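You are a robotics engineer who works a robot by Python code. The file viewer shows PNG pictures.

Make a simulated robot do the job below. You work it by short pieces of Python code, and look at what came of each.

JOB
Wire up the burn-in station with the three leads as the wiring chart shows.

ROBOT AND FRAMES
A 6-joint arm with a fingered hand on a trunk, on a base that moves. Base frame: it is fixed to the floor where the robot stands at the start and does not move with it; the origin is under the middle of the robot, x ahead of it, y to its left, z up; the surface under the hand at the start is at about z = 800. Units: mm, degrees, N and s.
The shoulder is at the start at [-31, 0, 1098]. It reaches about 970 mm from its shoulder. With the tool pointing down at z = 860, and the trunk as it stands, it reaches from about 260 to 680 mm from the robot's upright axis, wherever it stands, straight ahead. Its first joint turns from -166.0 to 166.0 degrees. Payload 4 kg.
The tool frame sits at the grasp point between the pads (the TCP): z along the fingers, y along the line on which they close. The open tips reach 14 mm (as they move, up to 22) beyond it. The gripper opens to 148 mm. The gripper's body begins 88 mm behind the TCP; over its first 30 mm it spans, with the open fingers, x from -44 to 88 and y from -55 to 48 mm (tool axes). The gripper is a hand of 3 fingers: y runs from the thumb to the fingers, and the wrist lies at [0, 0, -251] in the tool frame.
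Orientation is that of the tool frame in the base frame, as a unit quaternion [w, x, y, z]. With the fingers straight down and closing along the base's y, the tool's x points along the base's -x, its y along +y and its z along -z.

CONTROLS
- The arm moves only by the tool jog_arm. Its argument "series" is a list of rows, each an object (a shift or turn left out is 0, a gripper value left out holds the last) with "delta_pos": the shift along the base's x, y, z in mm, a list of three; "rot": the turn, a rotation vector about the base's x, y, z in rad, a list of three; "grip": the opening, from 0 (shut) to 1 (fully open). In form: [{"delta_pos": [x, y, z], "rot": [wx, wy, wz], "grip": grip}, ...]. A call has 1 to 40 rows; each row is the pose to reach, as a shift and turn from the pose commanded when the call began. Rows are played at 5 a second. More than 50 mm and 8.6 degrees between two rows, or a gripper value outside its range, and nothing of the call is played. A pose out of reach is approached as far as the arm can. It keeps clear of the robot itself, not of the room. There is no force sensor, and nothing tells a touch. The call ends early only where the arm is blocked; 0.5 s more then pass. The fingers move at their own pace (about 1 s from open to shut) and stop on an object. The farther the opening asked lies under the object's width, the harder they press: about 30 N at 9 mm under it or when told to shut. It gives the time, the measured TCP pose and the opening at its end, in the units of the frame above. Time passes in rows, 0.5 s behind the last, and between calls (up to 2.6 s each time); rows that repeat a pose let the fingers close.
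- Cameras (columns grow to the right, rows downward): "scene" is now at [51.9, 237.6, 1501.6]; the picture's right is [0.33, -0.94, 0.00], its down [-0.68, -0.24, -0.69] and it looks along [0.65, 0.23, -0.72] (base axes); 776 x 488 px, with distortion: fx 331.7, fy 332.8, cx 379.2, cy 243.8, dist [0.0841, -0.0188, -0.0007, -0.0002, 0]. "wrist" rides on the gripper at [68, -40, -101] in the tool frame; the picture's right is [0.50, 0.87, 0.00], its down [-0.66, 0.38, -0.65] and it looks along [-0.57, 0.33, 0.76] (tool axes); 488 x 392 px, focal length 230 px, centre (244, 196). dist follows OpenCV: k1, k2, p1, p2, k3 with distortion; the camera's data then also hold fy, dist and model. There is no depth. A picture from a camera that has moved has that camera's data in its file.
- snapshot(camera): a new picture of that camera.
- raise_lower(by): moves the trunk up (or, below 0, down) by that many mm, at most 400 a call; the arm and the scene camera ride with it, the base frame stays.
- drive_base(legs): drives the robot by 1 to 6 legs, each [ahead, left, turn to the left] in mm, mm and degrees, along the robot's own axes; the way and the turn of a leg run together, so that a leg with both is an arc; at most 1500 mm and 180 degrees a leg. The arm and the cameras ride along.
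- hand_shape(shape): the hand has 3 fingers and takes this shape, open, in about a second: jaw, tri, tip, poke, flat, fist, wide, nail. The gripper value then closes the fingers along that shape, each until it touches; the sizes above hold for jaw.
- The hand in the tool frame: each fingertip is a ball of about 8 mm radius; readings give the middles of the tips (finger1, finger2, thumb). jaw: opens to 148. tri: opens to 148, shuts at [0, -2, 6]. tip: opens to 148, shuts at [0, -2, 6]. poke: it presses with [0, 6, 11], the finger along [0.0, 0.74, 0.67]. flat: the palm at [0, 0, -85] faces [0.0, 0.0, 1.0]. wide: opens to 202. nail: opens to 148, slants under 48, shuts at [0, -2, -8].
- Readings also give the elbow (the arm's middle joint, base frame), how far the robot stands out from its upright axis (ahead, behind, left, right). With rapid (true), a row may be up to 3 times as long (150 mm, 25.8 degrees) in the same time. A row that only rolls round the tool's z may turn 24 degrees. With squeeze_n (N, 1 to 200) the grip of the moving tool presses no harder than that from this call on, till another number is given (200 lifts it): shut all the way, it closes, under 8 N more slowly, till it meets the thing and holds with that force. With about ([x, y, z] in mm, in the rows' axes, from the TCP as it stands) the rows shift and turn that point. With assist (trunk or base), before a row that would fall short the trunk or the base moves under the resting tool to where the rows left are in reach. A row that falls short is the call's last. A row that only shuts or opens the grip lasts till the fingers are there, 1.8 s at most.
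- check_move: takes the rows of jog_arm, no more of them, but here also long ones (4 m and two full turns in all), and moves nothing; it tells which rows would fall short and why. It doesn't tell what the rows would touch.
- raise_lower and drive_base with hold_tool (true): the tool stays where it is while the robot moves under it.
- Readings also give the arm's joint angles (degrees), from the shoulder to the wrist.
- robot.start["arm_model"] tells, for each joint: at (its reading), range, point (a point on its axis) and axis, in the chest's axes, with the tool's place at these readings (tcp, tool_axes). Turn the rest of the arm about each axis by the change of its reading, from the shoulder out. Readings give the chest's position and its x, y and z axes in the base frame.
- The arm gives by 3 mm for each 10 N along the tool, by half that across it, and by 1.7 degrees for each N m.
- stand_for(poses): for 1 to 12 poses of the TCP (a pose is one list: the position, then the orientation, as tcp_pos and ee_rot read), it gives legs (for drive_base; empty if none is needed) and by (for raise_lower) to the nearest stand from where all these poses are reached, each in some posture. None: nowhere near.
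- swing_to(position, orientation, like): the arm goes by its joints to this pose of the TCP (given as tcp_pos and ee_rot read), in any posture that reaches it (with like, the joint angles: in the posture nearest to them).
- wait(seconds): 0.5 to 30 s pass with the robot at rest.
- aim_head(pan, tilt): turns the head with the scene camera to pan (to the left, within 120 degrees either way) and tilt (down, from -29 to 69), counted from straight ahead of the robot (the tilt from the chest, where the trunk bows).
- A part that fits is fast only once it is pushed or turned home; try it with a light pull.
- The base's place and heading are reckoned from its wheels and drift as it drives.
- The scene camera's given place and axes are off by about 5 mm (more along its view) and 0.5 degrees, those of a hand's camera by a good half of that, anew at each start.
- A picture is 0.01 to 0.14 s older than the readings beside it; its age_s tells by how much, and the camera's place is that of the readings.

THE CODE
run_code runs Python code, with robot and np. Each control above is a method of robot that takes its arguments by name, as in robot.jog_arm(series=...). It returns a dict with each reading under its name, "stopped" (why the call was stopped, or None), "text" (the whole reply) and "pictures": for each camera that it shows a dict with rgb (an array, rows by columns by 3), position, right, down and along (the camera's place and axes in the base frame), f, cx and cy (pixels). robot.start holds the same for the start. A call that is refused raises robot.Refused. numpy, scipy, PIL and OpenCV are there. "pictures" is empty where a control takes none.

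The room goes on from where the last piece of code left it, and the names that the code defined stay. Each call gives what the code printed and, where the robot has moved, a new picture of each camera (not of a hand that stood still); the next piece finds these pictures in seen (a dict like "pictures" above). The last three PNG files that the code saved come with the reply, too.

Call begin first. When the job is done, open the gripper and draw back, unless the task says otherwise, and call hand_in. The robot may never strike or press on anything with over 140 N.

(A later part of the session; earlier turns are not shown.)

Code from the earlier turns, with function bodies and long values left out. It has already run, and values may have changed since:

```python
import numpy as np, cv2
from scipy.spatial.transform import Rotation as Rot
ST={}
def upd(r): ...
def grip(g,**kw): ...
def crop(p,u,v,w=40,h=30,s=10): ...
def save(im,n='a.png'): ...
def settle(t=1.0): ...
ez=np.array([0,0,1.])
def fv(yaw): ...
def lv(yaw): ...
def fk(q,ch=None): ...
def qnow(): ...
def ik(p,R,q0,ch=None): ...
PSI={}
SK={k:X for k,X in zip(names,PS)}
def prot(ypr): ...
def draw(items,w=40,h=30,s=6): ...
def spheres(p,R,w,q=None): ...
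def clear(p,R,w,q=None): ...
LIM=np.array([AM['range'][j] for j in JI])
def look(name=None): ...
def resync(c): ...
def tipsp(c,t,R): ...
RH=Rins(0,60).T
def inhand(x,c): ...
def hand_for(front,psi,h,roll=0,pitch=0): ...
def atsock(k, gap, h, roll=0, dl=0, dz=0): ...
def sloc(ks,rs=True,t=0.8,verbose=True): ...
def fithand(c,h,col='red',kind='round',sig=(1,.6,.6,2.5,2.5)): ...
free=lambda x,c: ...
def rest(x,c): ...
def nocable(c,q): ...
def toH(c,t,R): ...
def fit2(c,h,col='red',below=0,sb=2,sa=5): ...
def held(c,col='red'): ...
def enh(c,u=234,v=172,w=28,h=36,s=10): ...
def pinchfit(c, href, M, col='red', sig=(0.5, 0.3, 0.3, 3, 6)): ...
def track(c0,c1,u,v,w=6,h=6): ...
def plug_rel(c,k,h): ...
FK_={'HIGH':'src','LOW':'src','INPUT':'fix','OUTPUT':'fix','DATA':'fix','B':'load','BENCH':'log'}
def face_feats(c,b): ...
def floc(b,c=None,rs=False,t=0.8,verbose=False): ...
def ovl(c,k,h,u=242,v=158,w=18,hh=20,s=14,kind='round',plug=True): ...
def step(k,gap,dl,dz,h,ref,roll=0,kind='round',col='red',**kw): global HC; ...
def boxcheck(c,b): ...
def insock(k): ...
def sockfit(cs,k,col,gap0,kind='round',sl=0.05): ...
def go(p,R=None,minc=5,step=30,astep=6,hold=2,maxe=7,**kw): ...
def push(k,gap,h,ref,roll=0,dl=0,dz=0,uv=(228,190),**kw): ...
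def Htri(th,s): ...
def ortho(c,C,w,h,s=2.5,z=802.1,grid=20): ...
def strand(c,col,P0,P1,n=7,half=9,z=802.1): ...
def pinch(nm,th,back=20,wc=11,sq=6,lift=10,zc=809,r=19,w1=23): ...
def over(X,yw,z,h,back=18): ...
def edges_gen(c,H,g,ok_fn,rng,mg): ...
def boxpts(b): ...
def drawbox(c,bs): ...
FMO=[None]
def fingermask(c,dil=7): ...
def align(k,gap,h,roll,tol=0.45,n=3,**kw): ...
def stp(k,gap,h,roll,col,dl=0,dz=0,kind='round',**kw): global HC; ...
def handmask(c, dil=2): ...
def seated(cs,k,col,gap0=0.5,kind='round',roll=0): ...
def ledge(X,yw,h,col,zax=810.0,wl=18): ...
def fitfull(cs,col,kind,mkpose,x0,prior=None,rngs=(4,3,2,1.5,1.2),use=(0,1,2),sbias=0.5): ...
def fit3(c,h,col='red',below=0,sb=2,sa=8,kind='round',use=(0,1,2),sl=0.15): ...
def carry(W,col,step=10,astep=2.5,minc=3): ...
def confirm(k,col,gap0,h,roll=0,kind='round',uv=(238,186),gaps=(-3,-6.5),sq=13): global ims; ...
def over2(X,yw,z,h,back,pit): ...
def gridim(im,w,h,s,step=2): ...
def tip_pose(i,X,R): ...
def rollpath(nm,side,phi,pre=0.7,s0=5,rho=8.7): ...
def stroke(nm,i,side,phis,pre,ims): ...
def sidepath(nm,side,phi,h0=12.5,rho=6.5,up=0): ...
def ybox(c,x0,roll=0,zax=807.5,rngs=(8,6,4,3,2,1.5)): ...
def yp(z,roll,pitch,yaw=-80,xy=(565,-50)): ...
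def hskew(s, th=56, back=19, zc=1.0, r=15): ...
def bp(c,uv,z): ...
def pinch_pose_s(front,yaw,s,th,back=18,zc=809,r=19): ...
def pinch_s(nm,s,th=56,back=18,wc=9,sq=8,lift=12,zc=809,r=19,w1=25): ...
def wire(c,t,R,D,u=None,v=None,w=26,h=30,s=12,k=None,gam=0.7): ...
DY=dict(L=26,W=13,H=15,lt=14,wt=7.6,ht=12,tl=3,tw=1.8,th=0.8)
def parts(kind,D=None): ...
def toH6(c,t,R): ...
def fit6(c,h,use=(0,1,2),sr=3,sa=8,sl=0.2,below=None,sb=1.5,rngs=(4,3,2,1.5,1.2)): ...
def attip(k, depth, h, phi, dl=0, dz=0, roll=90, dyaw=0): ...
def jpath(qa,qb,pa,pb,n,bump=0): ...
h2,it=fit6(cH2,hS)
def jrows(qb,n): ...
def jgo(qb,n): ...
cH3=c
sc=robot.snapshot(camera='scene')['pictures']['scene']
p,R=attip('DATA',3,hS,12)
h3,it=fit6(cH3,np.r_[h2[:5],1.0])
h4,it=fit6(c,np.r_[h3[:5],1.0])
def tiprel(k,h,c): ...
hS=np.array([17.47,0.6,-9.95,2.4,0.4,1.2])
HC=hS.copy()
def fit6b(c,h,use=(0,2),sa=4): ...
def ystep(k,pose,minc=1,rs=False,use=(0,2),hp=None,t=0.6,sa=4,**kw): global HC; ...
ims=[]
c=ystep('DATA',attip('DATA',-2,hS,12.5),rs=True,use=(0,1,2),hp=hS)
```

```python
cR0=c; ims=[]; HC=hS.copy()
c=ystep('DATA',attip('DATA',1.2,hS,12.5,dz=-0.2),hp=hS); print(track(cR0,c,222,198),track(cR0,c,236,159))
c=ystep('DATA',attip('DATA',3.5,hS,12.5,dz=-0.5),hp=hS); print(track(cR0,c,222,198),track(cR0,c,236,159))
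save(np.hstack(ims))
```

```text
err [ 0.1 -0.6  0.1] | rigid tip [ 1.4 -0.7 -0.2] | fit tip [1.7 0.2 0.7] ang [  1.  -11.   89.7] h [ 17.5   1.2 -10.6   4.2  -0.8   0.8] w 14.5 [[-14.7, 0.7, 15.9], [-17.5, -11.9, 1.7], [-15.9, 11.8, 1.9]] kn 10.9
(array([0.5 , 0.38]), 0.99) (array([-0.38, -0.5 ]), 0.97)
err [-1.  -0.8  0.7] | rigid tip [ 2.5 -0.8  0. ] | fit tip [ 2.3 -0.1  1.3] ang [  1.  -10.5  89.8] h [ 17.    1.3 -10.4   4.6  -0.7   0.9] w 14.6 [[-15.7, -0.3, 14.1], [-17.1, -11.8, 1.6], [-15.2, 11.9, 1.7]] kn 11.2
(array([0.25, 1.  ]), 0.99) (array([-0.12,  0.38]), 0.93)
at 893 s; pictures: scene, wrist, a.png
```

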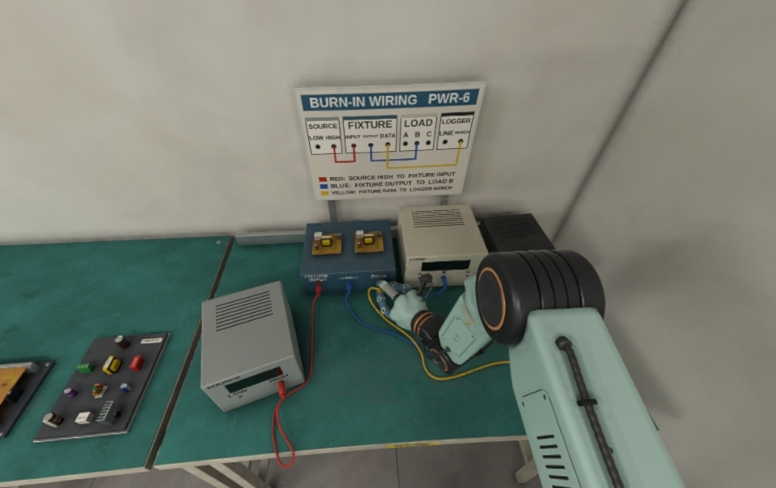

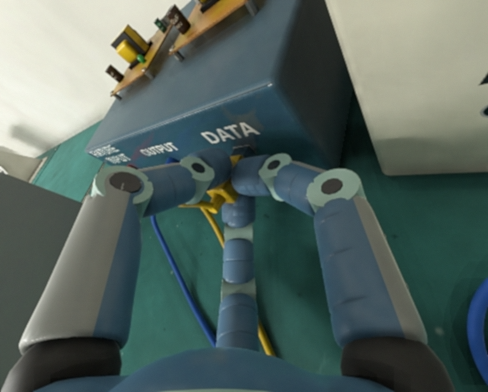

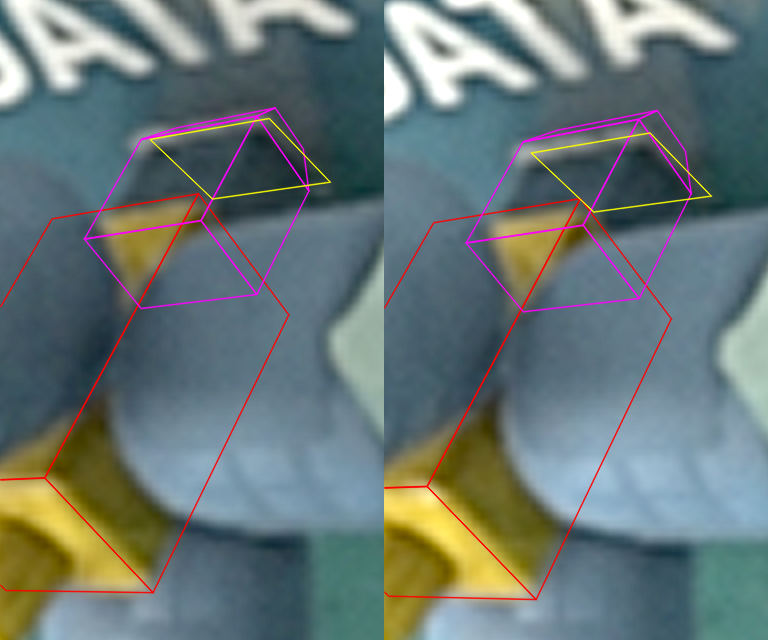

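```python
T=c['tips']@RH; M=(T[1]+T[2])/2; M=(M+((cR0['tips']@RH)[1]+(cR0['tips']@RH)[2])/2)/2; print(M)
OFF=prot(hS[3:6]).T@(M-hS[:3]); print(OFF)
def lev(k,depth,phi,e,dl=0,dz=0):
    Rw=prot([PSI[k],-phi,90]); tip=SK[k]+depth*fv(PSI[k])+dl*lv(PSI[k])+dz*ez
    Mw=tip+Rw@(OFF-[14,0,0]); R=hand_for(tip,PSI[k],hS,roll=90,pitch=-e)[1]
    p=Mw-R@RH@M
    ee=Rot.from_matrix(RH.T@R.T@Rw).as_euler('ZYX',degrees=True); hp=np.r_[RH.T@R.T@(tip-14*Rw[:,0]-p),ee[0],-ee[1],ee[2]]
    return (p,R),hp
ims=[]
for d,phi,e in ((3.6,7.5,14),(4,3,15.5)):
    pose,hp=lev('DATA',d,phi,e,dl=0.3,dz=-0.5); c=ystep('DATA',pose,hp=hp,sa=6); print('   planned h',hp.round(1),track(cR0,c,222,198),track(cR0,c,236,159))
save(np.hstack(ims))
```

```text
[ 0.93 -0.06 -8.5 ]
[-16.55   0.07   1.57]
err [-0.7 -1.1  1. ] | rigid tip [ 2.3 -0.8 -2.9] | fit tip [2.5 0.8 0.3] ang [ 1.9 -8.2 90.1] h [ 16.9   2.3 -11.    8.2  -1.4   0.9] w 14.8 [[-16.0, -0.4, 14.5], [-17.9, -11.8, 2.0], [-14.6, 11.7, 2.2]] kn 10.2
   planned h [17.3  2.5 -9.9  8.9  0.5  1.1] (array([1.25, 1.88]), 0.93) (array([-1.62, -1.5 ]), 0.9)
err [-0.6 -0.8  1.5] | rigid tip [ 2.3 -0.5 -5.5] | fit tip [ 2.8  0.9 -0.5] ang [ 2.2 -6.1 89.9] h [ 16.7   3.3 -10.9  11.8  -1.7   0.6] w 14.9 [[-14.9, 1.0, 15.6], [-18.5, -11.7, 1.7], [-13.8, 11.6, 2.1]] kn 9.9
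   planned h [16.9  4.2 -9.9 14.9  0.7  1.1] (array([1.88, 2.38]), 0.76) (array([-2.5 , -2.75]), 0.84)
at 896 s; pictures: scene, wrist, a.png
```

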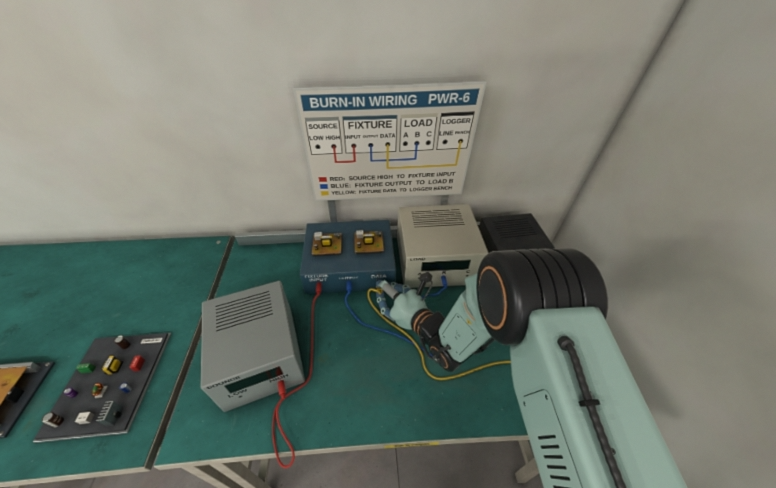

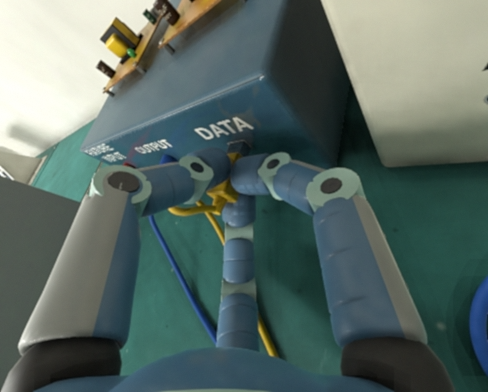

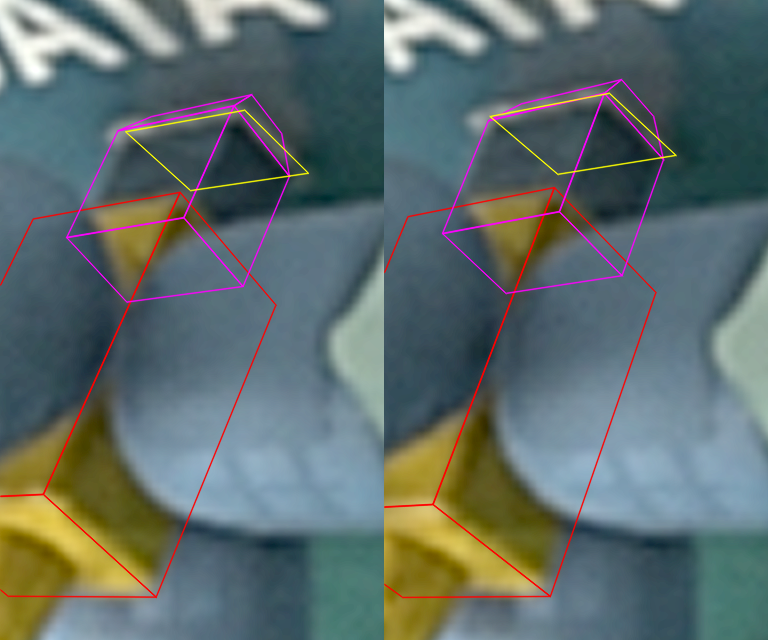

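```python
ims=[]
for d,phi,e in ((4.8,0,16.5),(7,0,16.5)):
    pose,hp=lev('DATA',d,phi,e,dl=0.3,dz=-1.8); c=ystep('DATA',pose,hp=hp,sa=6); print('   planned h',hp.round(1))
save(np.hstack(ims))
```

```text
err [-0.8 -1.   1.6] | rigid tip [ 2.7 -0.7 -8.8] | fit tip [ 3.6  0.7 -0.1] ang [ 1.7 -0.2 90.1] h [ 16.2   5.2 -10.8  18.6  -1.    1. ] w 14.4 [[-14.7, 0.9, 15.7], [-20.0, -11.4, 1.9], [-12.7, 11.3, 1.7]] kn 8.1
   planned h [16.6  5.3 -9.9 18.9  0.7  1. ]
err [-0.5 -0.8  1.5] | rigid tip [ 5.2 -0.5 -8.9] | fit tip [ 5.9  1.5 -1.1] ang [ 3.  -1.7 89.9] h [ 16.2   4.8 -11.1  17.2  -2.4   0.7] w 14.3 [[-14.9, 0.9, 15.7], [-19.6, -11.4, 1.8], [-12.9, 11.4, 1.8]] kn 7.9
   planned h [16.6  5.3 -9.9 18.9  0.7  1. ]
at 899 s; pictures: scene, wrist, a.png
```

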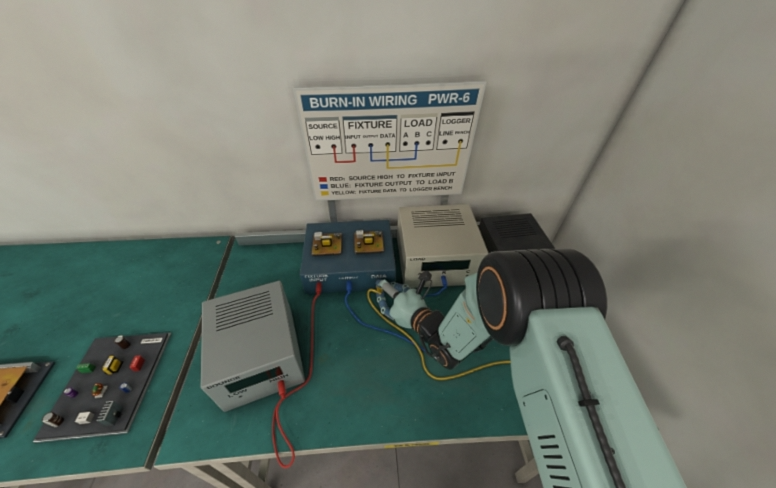

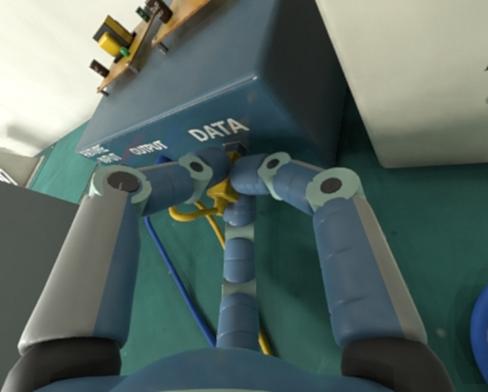

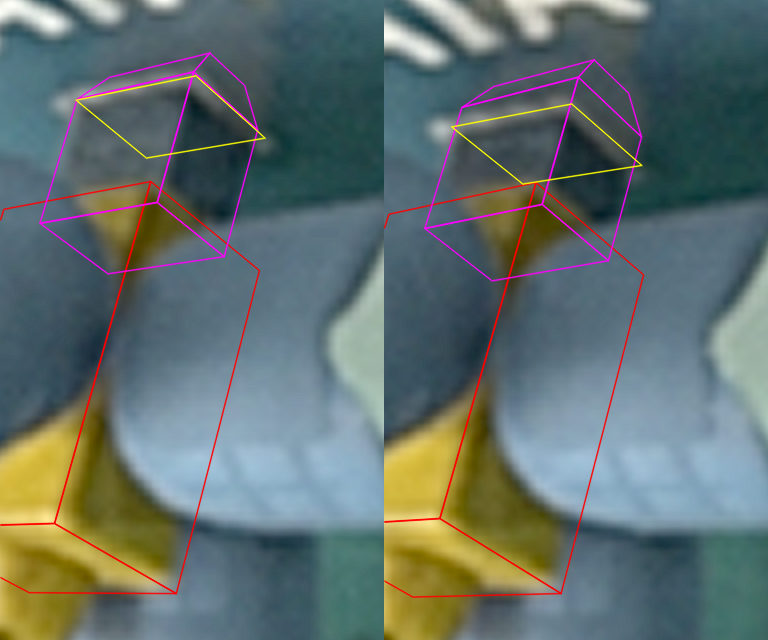

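```python
ims=[]; cR1=c
for d in (9.5,12,14.3):
    pose,hp=lev('DATA',d,0,16.5,dl=0.9,dz=-1.6); hp[:3]+=[-0.4,-0.2,-0.6]; c=ystep('DATA',pose,hp=hp,sa=3); dpx=track(cR1,c,226,200); print('   ',d,dpx)
    if abs(dpx[0][1])>4: break
save(np.hstack(ims))
```

```text
err [-1.6 -1.2  2. ] | rigid tip [ 6.6 -0.3 -8.3] | fit tip [ 6.8  0.7 -0.3] ang [ 1.  -1.6 89.2] h [ 15.7   4.6 -10.6  17.3  -0.4   0.1] w 14.3 [[-13.8, 0.7, 15.7], [-19.0, -11.4, 1.8], [-12.2, 11.4, 1.8]] kn 8.8
    9.5 (array([-0.62,  0.75]), 0.99)
Traceback (most recent call last):
  File "code145", line 4, in <module>
    pose,hp=lev('DATA',d,0,16.5,dl=0.9,dz=-1.6); hp[:3]+=[-0.4,-0.2,-0.6]; c=ystep('DATA',pose,hp=hp,sa=3); dpx=track(cR1,c,226,200); print('   ',d,dpx)
                                                                             ~~~~~^^^^^^^^^^^^^^^^^^^^^^^^
  File "code141", line 11, in ystep
    go(*pose,minc=minc,step=1.5,astep=1.2,maxe=12,**kw); c=floc(FK_[k],t=t); lag=prot([PSI[k],0,0]).T@(c['ap']-ST['cp'])
    ~~^^^^^^^^^^^^^^^^^^^^^^^^^^^^^^^^^^^^^^^^^^^^^^^^^
  File "code57", line 6, in go
    if bad or worst[0]<minc: raise RuntimeError(f'unsafe {worst} {bad}')
                             ^^^^^^^^^^^^^^^^^^^^^^^^^^^^^^^^^^^^^^^^^^^
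RuntimeError: unsafe (np.float64(-1.220638240093507), 'f1tip', 'fix') None
at 901 s; pictures: scene, wrist
```

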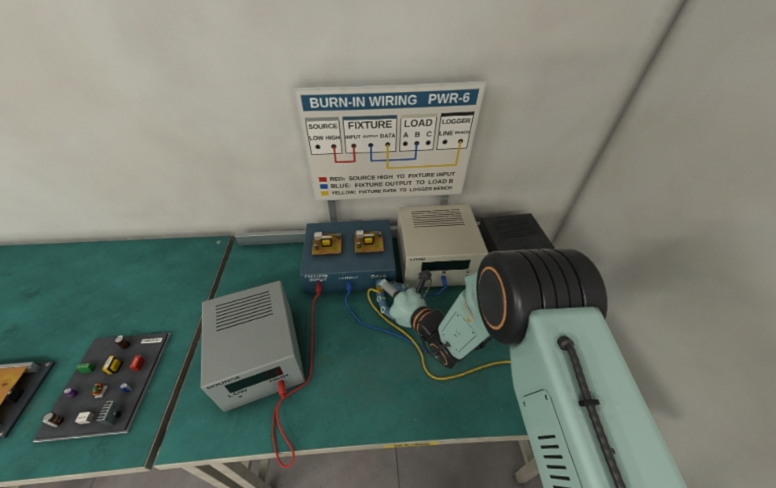

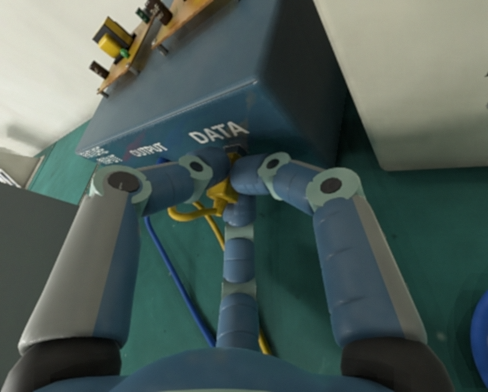

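```python
for d in (11.5,13.5):
    pose,hp=lev('DATA',d,0,16.5,dl=0.9,dz=-1.6); hp[:3]+=[-0.8,-0.3,-0.6]; c=ystep('DATA',pose,hp=hp,sa=3,minc=-8); dpx=track(cR1,c,226,200); print('   ',d,dpx)
    if abs(dpx[0][1])>4: break
save(np.hstack(ims))
```

```text
err [-3.  -1.2  1.2] | rigid tip [ 7.2 -0.3 -9. ] | fit tip [ 7.1  0.4 -0.4] ang [ 0.7 -0.3 90.3] h [ 15.2   4.9 -10.4  18.6   0.    1.1] w 14.3 [[-13.3, 0.9, 15.6], [-18.9, -11.4, 2.0], [-11.6, 11.3, 1.5]] kn 8.0
    11.5 (array([-1.  ,  1.25]), 0.99)
err [-4.1 -1.3  0.8] | rigid tip [ 8.1 -0.3 -9.4] | fit tip [ 7.5  0.8 -0.7] ang [ 1.4 -0.3 90.1] h [ 14.8   4.8 -10.7  18.6  -0.6   1. ] w 14.4 [[-13.1, 0.9, 15.7], [-18.5, -11.4, 2.0], [-11.2, 11.3, 1.7]] kn 7.6
    13.5 (array([-0.88,  2.25]), 0.99)
at 904 s; pictures: scene, wrist, a.png
```

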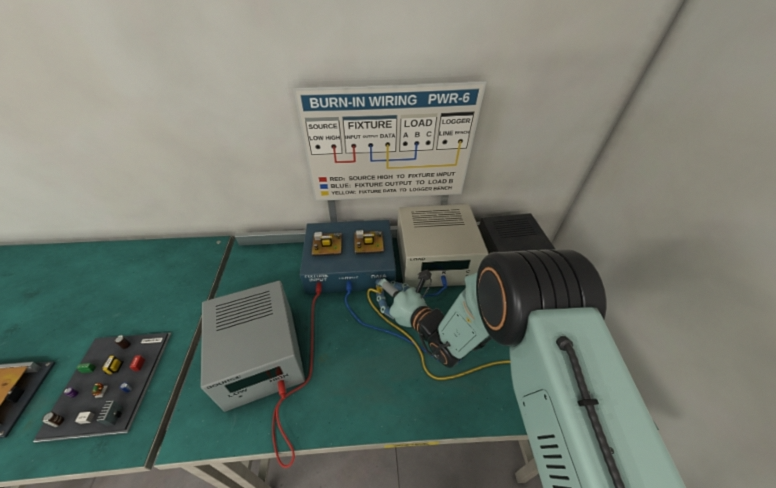

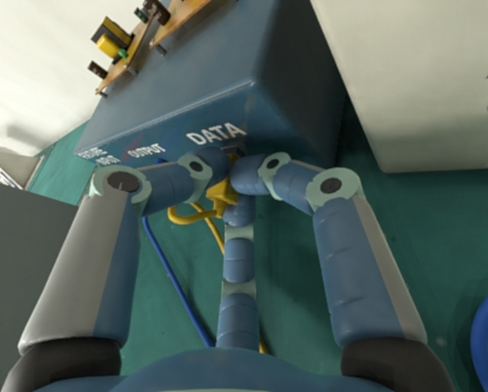

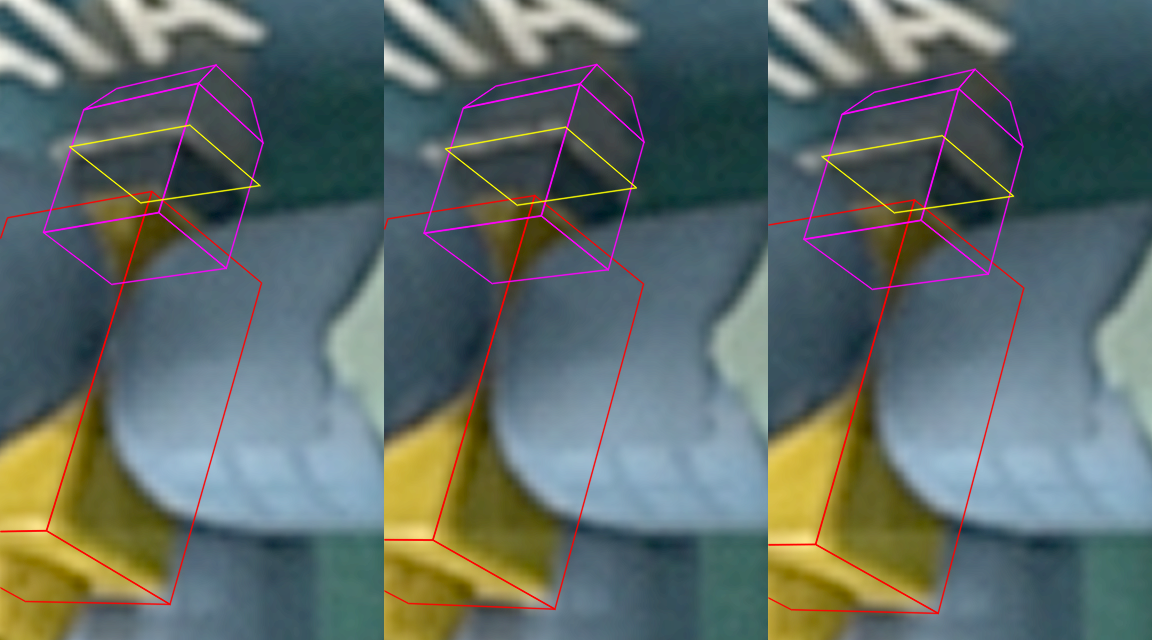

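```python
ims=[]
grip(0,squeeze_n=12)
for d in (15,16.8):
    pose,hp=lev('DATA',d,0,16.5,dl=1.3,dz=-1.0); hp[:3]+=[-1.8,-0.5,-0.6]; c=ystep('DATA',pose,hp=hp,sa=3,minc=-10); dpx=track(cR1,c,226,200); print('   ',d,dpx)
    if abs(dpx[0][1])>5: break
save(np.hstack(ims))
```

```text
err [-4.4 -1.8  0.7] | rigid tip [ 9.4 -0.5 -8.9] | fit tip [ 8.3  0.8 -0.4] ang [ 1.2 -0.8 89.6] h [ 14.4   4.6 -11.   18.2  -0.5   0.5] w 15.2 [[-13.4, -0.1, 14.1], [-18.5, -11.4, 1.9], [-10.8, 11.3, 2.1]] kn 8.1
    15 (array([-1.88,  2.5 ]), 0.99)
err [-5.1 -1.9  0.8] | rigid tip [10.4 -0.5 -8.8] | fit tip [ 9.   0.9 -0.9] ang [ 1.6 -1.9 89.8] h [ 14.2   4.2 -10.9  17.1  -0.8   0.7] w 15.2 [[-13.1, 0.4, 13.7], [-17.9, -11.4, 1.8], [-10.7, 11.3, 1.9]] kn 8.3
    16.8 (array([-1.75,  3.38]), 0.99)
at 908 s; pictures: scene, wrist, a.png
```

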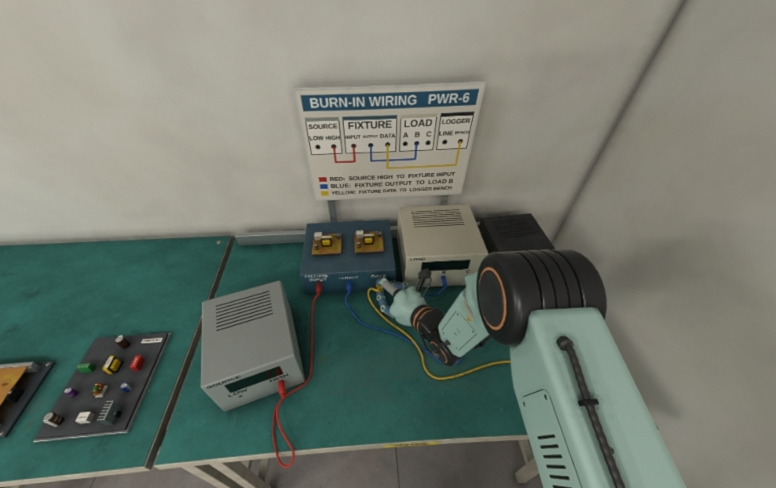

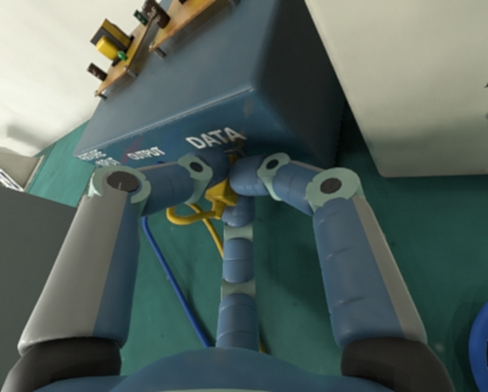

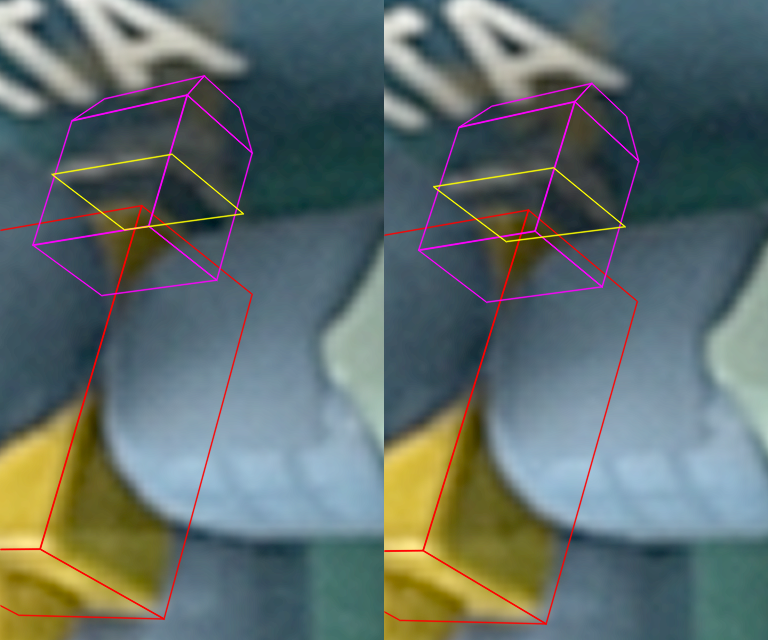

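```python
ims=[]
pose,hp=lev('DATA',11.2,0,16.5,dl=0.9,dz=-1.4); hp[:3]+=[-1.8,-0.5,-0.6]; c=ystep('DATA',pose,hp=hp,sa=3,minc=-10)
grip(23/148); settle(1.0); c=look(); print(ST['r']['width'],tipsp(c,SK['DATA'],prot([22.5,0,0])).round(1).tolist()); ims.append(enh(c,240,168,24,40,8))
b=-ST['cR'][:,2].copy(); b[2]=0; b/=np.linalg.norm(b)
go(ST['cp']+b*12,minc=-10,step=3); grip(32/148); c=floc('fix',rs=True); ims.append(enh(c,240,158,24,40,8)); cs=[c]
go(ST['cp']+b*22+[0,0,2],minc=2,step=4); c=floc('fix',rs=True); cs.append(c); ims.append(enh(c,232,148,24,40,8))
save(np.hstack(ims))
```

```text
err [ 0.8 -1.   0.9] | rigid tip [10.8 -0.2 -9.1] | fit tip [10.9  0.8  0.2] ang [-0.5 -0.  89.7] h [ 15.3   5.5 -11.   18.9   1.    0.5] w 14.2 [[-12.9, 1.7, 14.7], [-18.4, -10.9, 3.2], [-12.1, 10.7, 3.0]] kn 7.9
22.4 [[-14.5, -16.6, -0.2], [-24.5, 0.0, -15.2], [-15.2, 1.8, 15.0]]
at 918 s; pictures: scene, wrist, a.png
```

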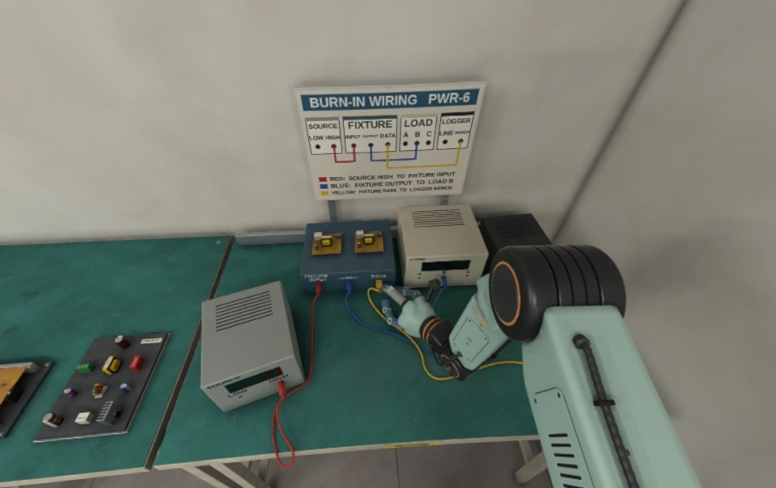

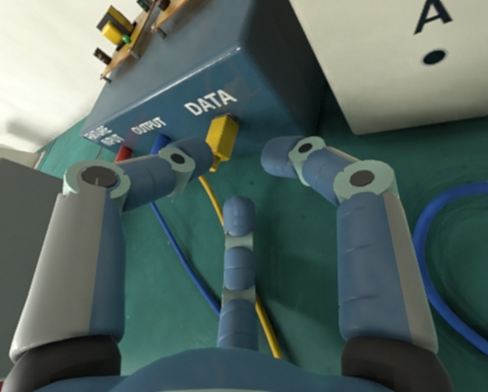

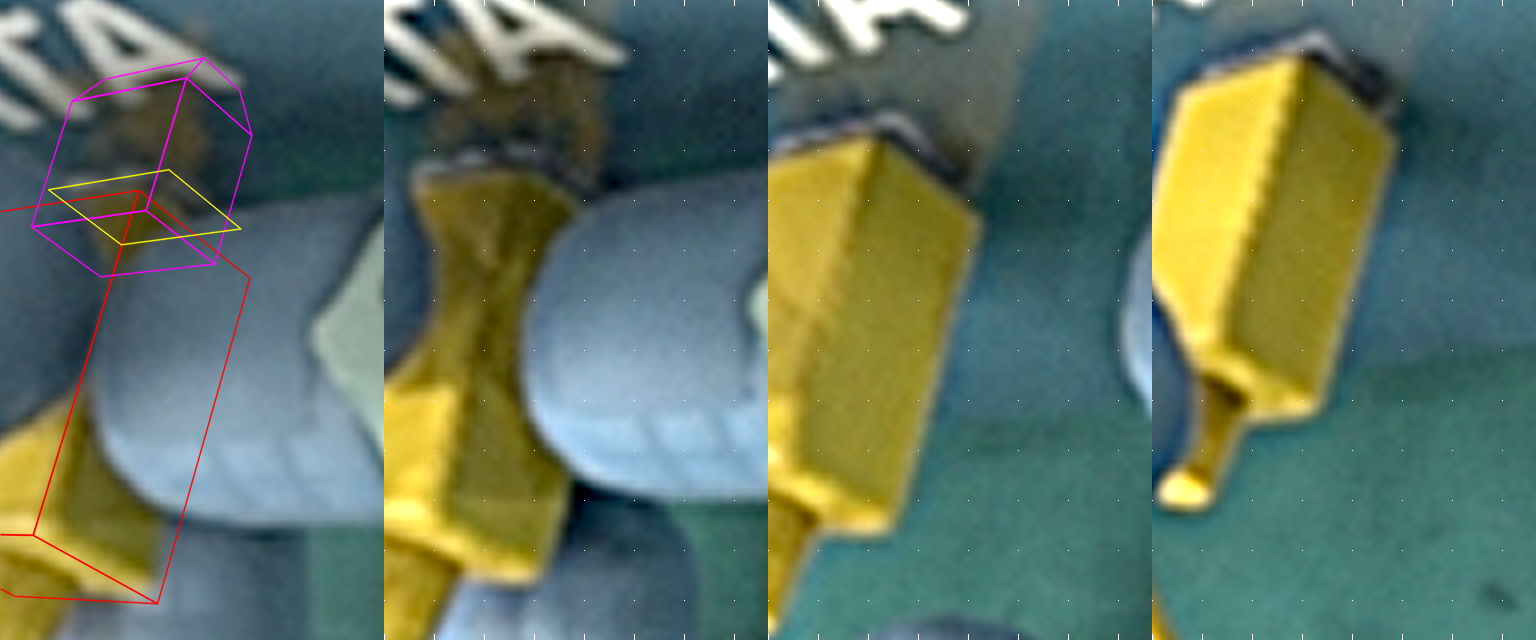

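```python
x,it=seated(cs[1:],'DATA','yellow',gap0=3,kind='box',roll=90); x2,it2=seated(cs[:1],'DATA','yellow',gap0=3,kind='box',roll=90); save(draw([it[0],it2[0]],w=26,h=36,s=8))
go(ST['cp']+b*15+[0,0,20],minc=3,step=8); go(ST['cp']+b*10+[0,0,45],minc=10,step=15)
hR=Htri(76,19); print(hR)
pT,RT=hand_for(SK['DATA']-45*fv(22.5)+[0,0,50],22.5,hR)
qT,e=ik(pT,RT,np.array([30,50,110,-20,-60,60.])); print(qT,e,clear(pT,RT,34,qT)[:2])
p,R=atsock('DATA',2,hR); q,e=ik(p,R,qT); print(q,e,clear(p,R,30,q)[:4]); print(qnow())
```

```text
DATA gap,yaw,pitch [ 3.31  1.6  -1.71] [0.19 0.94 0.8 ] -0.02
DATA gap,yaw,pitch [ 3.16  0.73 -0.95] [0.13 1.02 0.92] -0.21
[ 23.06   0.    -8.43   0.   -16.  ]
[-43.68  57.41 111.85  22.58 -71.4   53.61] 2.6647428682766565e-05 [(np.float64(57.35217260246232), 'f1tip', 'fix'), (np.float64(58.38570669284053), 'thtip', 'fix')]
[-41.44  66.19  99.23  20.76 -67.66  52.58] 4.420889264749241e-06 [(np.float64(6.797479315457593), 'f1tip', 'fix'), (np.float64(15.141689264422851), 'thtip', 'fix'), (np.float64(15.145880070503352), 'f2tip', 'fix'), (np.float64(19.969352767594614), 'f2kn', 'table')]
[-21.4  52.4 113.1 145.5  64.2 -17.4]
at 921 s; pictures: scene, wrist, a.png
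```

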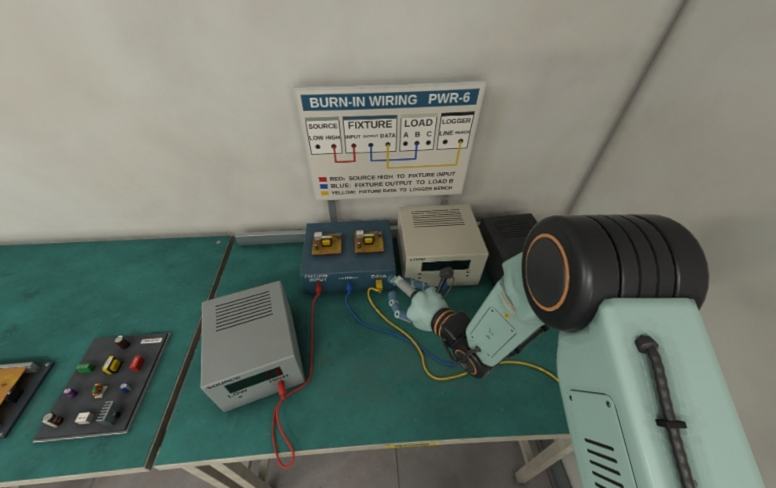

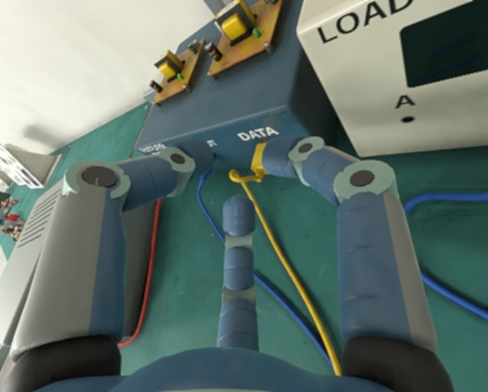

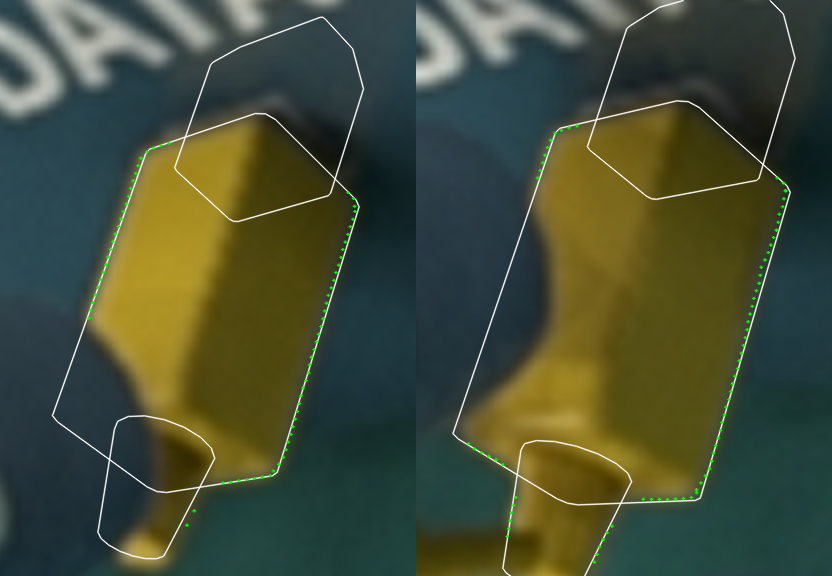

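```python
def jplay(JP,minc=25,w=None):
    w=ST['r']['width'] if w is None else w
    cl=min(clear(p,R,w,q)[0] for p,R,q in JP); print('clear',cl,'qmin',np.min([q for _,_,q in JP],0).round(0),'qmax',np.max([q for _,_,q in JP],0).round(0))
    assert cl[0]>minc and all((q>LIM[:,0]).all() and (q<LIM[:,1]).all() for _,_,q in JP)
    p0,R0,_=fk(qnow()); rows=[{'delta_pos':(p-p0).tolist(),'rot':Rot.from_matrix(R@R0.T).as_rotvec().tolist()} for p,R,q in JP[1:]]
    assert len(rows)<=38
    r=upd(robot.jog_arm(series=rows+[rows[-1]]*2)); ST['cp']=ST['cp']+np.array(rows[-1]['delta_pos']); ST['cR']=Rot.from_rotvec(rows[-1]['rot']).as_matrix()@ST['cR']; print(r['stopped'],r['joint angles'],ST['p']-ST['cp'],r['width'],r['chest position']); return r
qa=qnow(); JP=jpath(qa,qT,fk(qa)[0],pT,30,bump=np.array([-15,-40,50.]))
for p,R,q in JP[::3]: print(p.round(0),q.round(0),round(clear(p,R,32,q)[0][0]))
r=jplay(JP)
```

```text
[583. 382. 910.] [-21.  52. 113. 146.  64. -17.] 49
[576. 371. 927.] [-20.  45. 114. 133.  51. -10.] 58
[570. 364. 939.] [-20.  39. 112. 121.  37.  -3.] 65
[566. 360. 948.] [-23.  35. 111. 109.  24.   4.] 70
[563. 359. 953.] [-28.  32. 110.  96.  10.  11.] 75
[561. 361. 953.] [-34.  32. 110.  84.  -4.  18.] 77
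[560. 367. 950.] [-39.  33. 111.  72. -17.  25.] 76
[560. 376. 943.] [-43.  37. 113.  59. -31.  32.] 75
[562. 388. 931.] [-45.  42. 114.  47. -44.  39.] 74
[564. 403. 916.] [-46.  49. 114.  35. -58.  47.] 70
[568. 421. 897.] [-44.  57. 112.  23. -71.  54.] 57
clear (np.float64(49.02787962180761), 'f1tip', 'load') qmin [-46.  32. 110.  23. -71. -17.] qmax [-20.  57. 115. 146.  64.  54.]
None [-43.8, 57.5, 0.0, 111.6, 22.6, -71.4, 53.5] [-0.65 -0.09  0.49] 31.4 [15.2, 25.8, 1154.2]
at 928 s; pictures: scene, wrist
```

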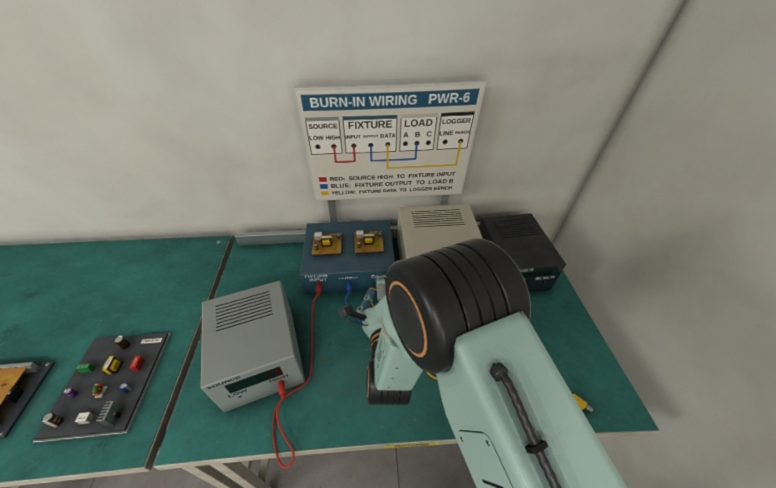

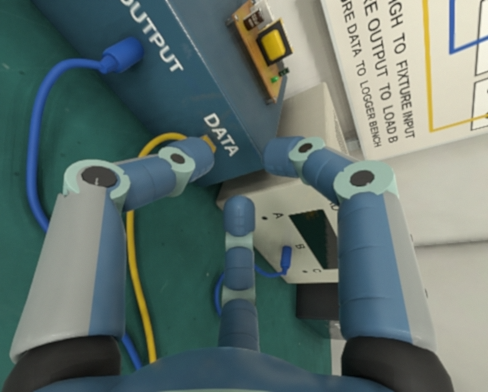

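```python
hF=hskew(0,th=72,back=19,zc=-2.5,r=15); hF[5]=90; print(hF)
go(*atsock('DATA',6,hF,roll=90,dz=28),step=8,astep=3,minc=3); c=floc('fix',rs=True); ims=[enh(c,225,170,40,40,6)]
go(*atsock('DATA',3.5,hF,roll=90,dz=10),step=4,minc=1); c=floc('fix',rs=True); ims.append(enh(c,235,172,40,40,6))
go(*atsock('DATA',3.2,hF,roll=90),step=3,minc=0); c=floc('fix',rs=True); ims.append(enh(c,235,172,40,40,6))
print(tipsp(c,SK['DATA'],prot([22.5,0,0])).round(1).tolist()); x,it=seated([c],'DATA','yellow',gap0=3,kind='box',roll=90)
save(np.hstack(ims))
```

```text
[ 20.55   0.   -11.    -0.   -12.    90.  ]
[[-12.1, 0.0, 27.3], [-22.7, -20.7, -6.3], [-23.3, 21.1, -6.7]]
DATA gap,yaw,pitch [ 2.83 -1.38 -0.51] [0.23 0.6  0.6 ] 0.1
at 935 s; pictures: scene, wrist, a.png
```

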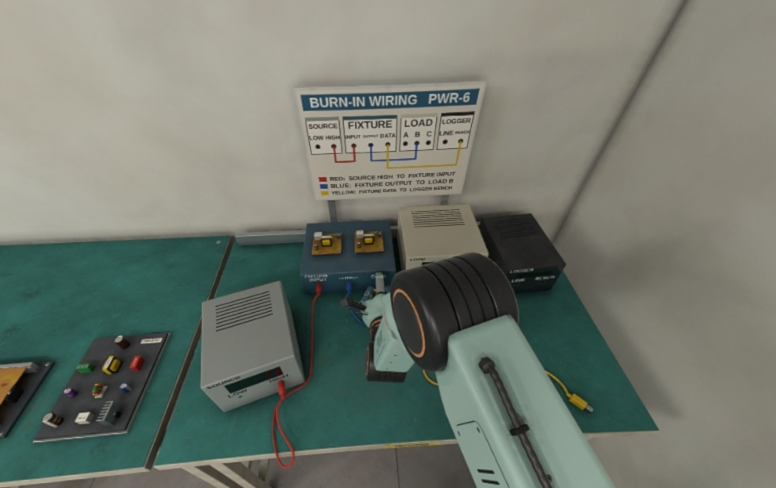

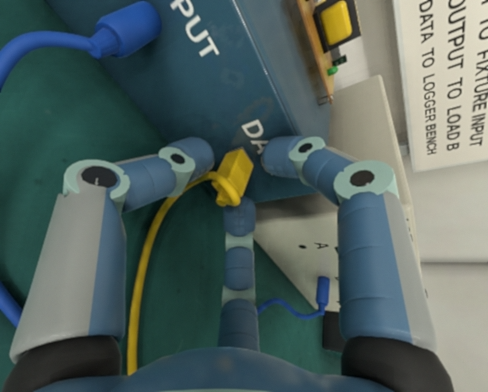

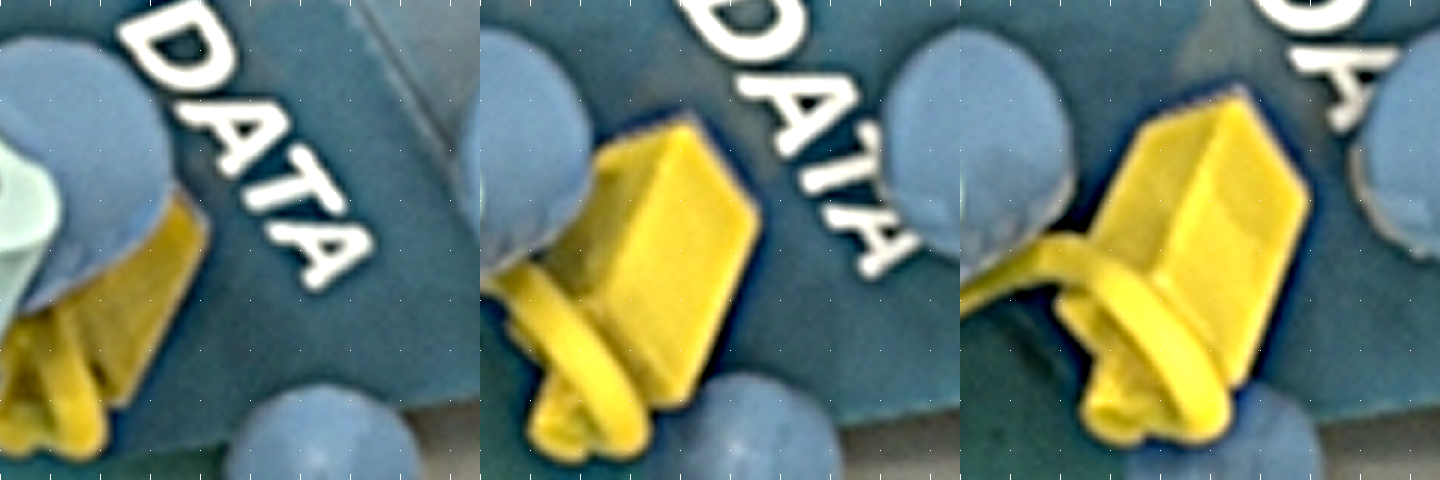

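```python
grip(0,squeeze_n=6); c1=floc('fix',t=2); print(ST['r']['width'],tipsp(c1,SK['DATA'],prot([22.5,0,0])).round(1).tolist()); ims=[enh(c1,236,172,24,36,8)]
def pk(k,gap,h,ref,uv,**kw):
    c,lag,d=push(k,gap,h,ref,roll=90,uv=uv,**kw); print('    tips',tipsp(c,SK[k],prot([PSI[k],0,0])).round(1).tolist()); return c,lag,d
c,lag,d=pk('DATA',1.0,hF,c1,(236,160),squeeze_n=13)
for gap in (-1.5,-4):
    c,lag,d=pk('DATA',gap,hF,c1,(236,160))
    if lag>6.5: break
save(np.hstack(ims))
```

```text
8.7 [[-17.1, 0.6, 12.5], [-22.8, -15.8, -1.9], [-21.3, 12.1, -0.7]]
cmd gap 1.0 hand gap 2.18 l,z [0.67 0.9 ] lag 1.2 slip px (array([ 0.  , -0.88]), 0.86) w 9.1
    tips [[-18.1, 0.5, 11.3], [-22.7, -14.5, -2.0], [-20.3, 10.9, 0.4]]
cmd gap -1.5 hand gap 1.68 l,z [0.67 0.82] lag 3.2 slip px (array([ 0.  , -0.75]), 0.83) w 9.4
    tips [[-17.6, 0.5, 11.2], [-21.4, -15.2, -1.3], [-19.8, 10.9, 0.3]]
cmd gap -4 hand gap 0.5 l,z [0.72 1.43] lag 4.5 slip px (array([ 0. , -0.5]), 0.7) w 9.7
    tips [[-18.2, 1.1, 10.4], [-20.5, -14.0, 0.2], [-18.6, 11.0, 0.9]]
at 943 s; pictures: scene, wrist, a.png
```

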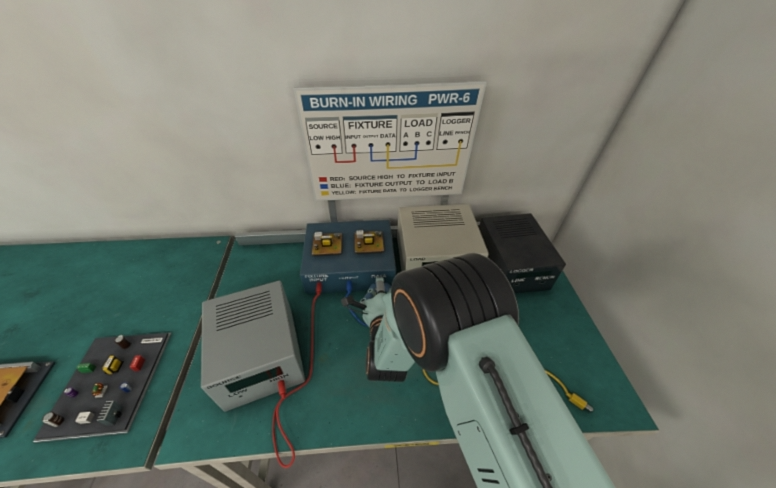

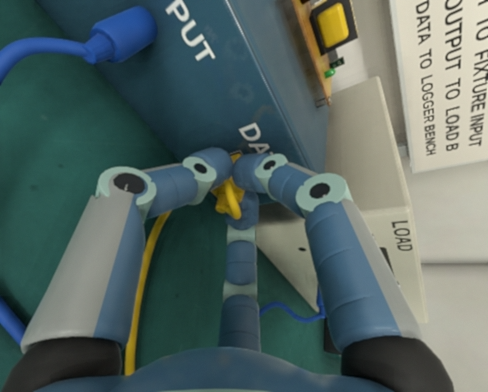

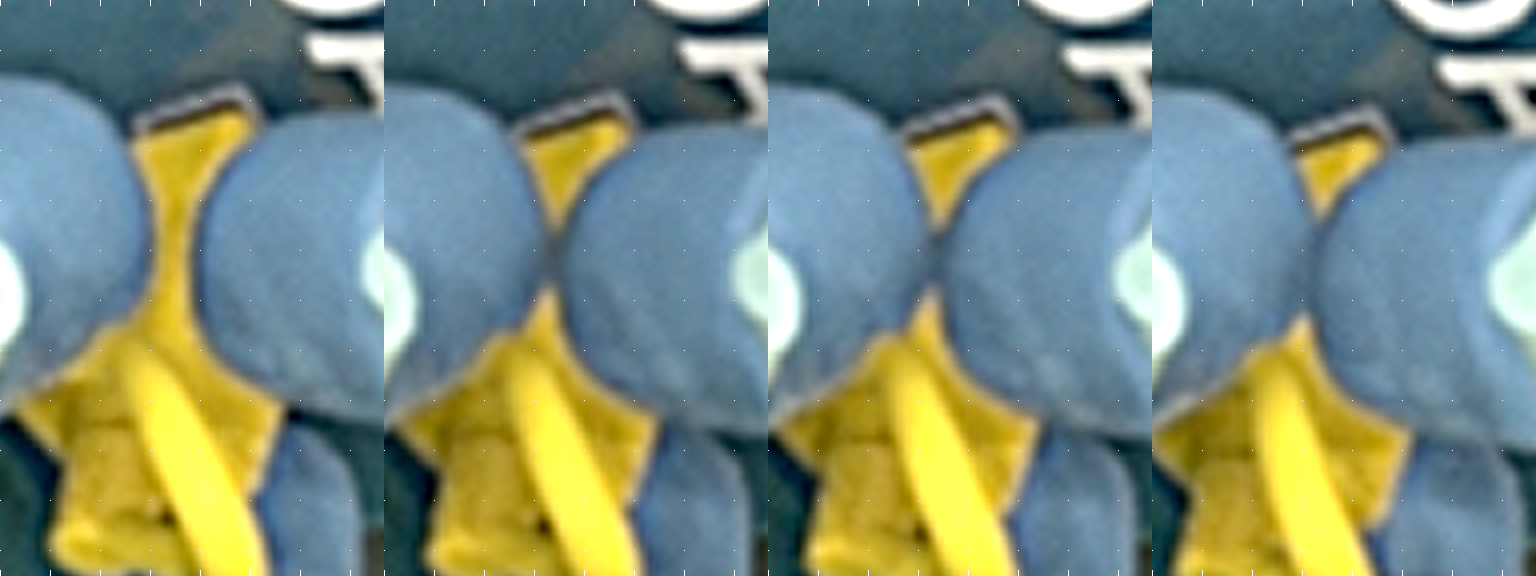

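```python
ims=ims[-1:]
for gap in (-6,-8):
    c,lag,d=pk('DATA',gap,hF,c1,(236,160),dl=-0.7,dz=-0.5)
    if lag>7.2: break
save(np.hstack(ims))
```

```text
cmd gap -6 hand gap -0.51 l,z [0.48 1.74] lag 5.5 slip px (array([-0.62,  0.  ]), 0.61) w 10.1
    tips [[-16.3, -0.1, 10.0], [-19.5, -14.2, 0.5], [-17.6, 10.7, 1.2]]
cmd gap -8 hand gap -2.02 l,z [0.75 2.48] lag 6.0 slip px (array([-6.,  6.]), 0.49) w 10.4
    tips [[-16.8, 1.0, 11.6], [-18.0, -13.9, 1.3], [-17.9, 11.7, 1.9]]
at 945 s; pictures: scene, wrist, a.png
```

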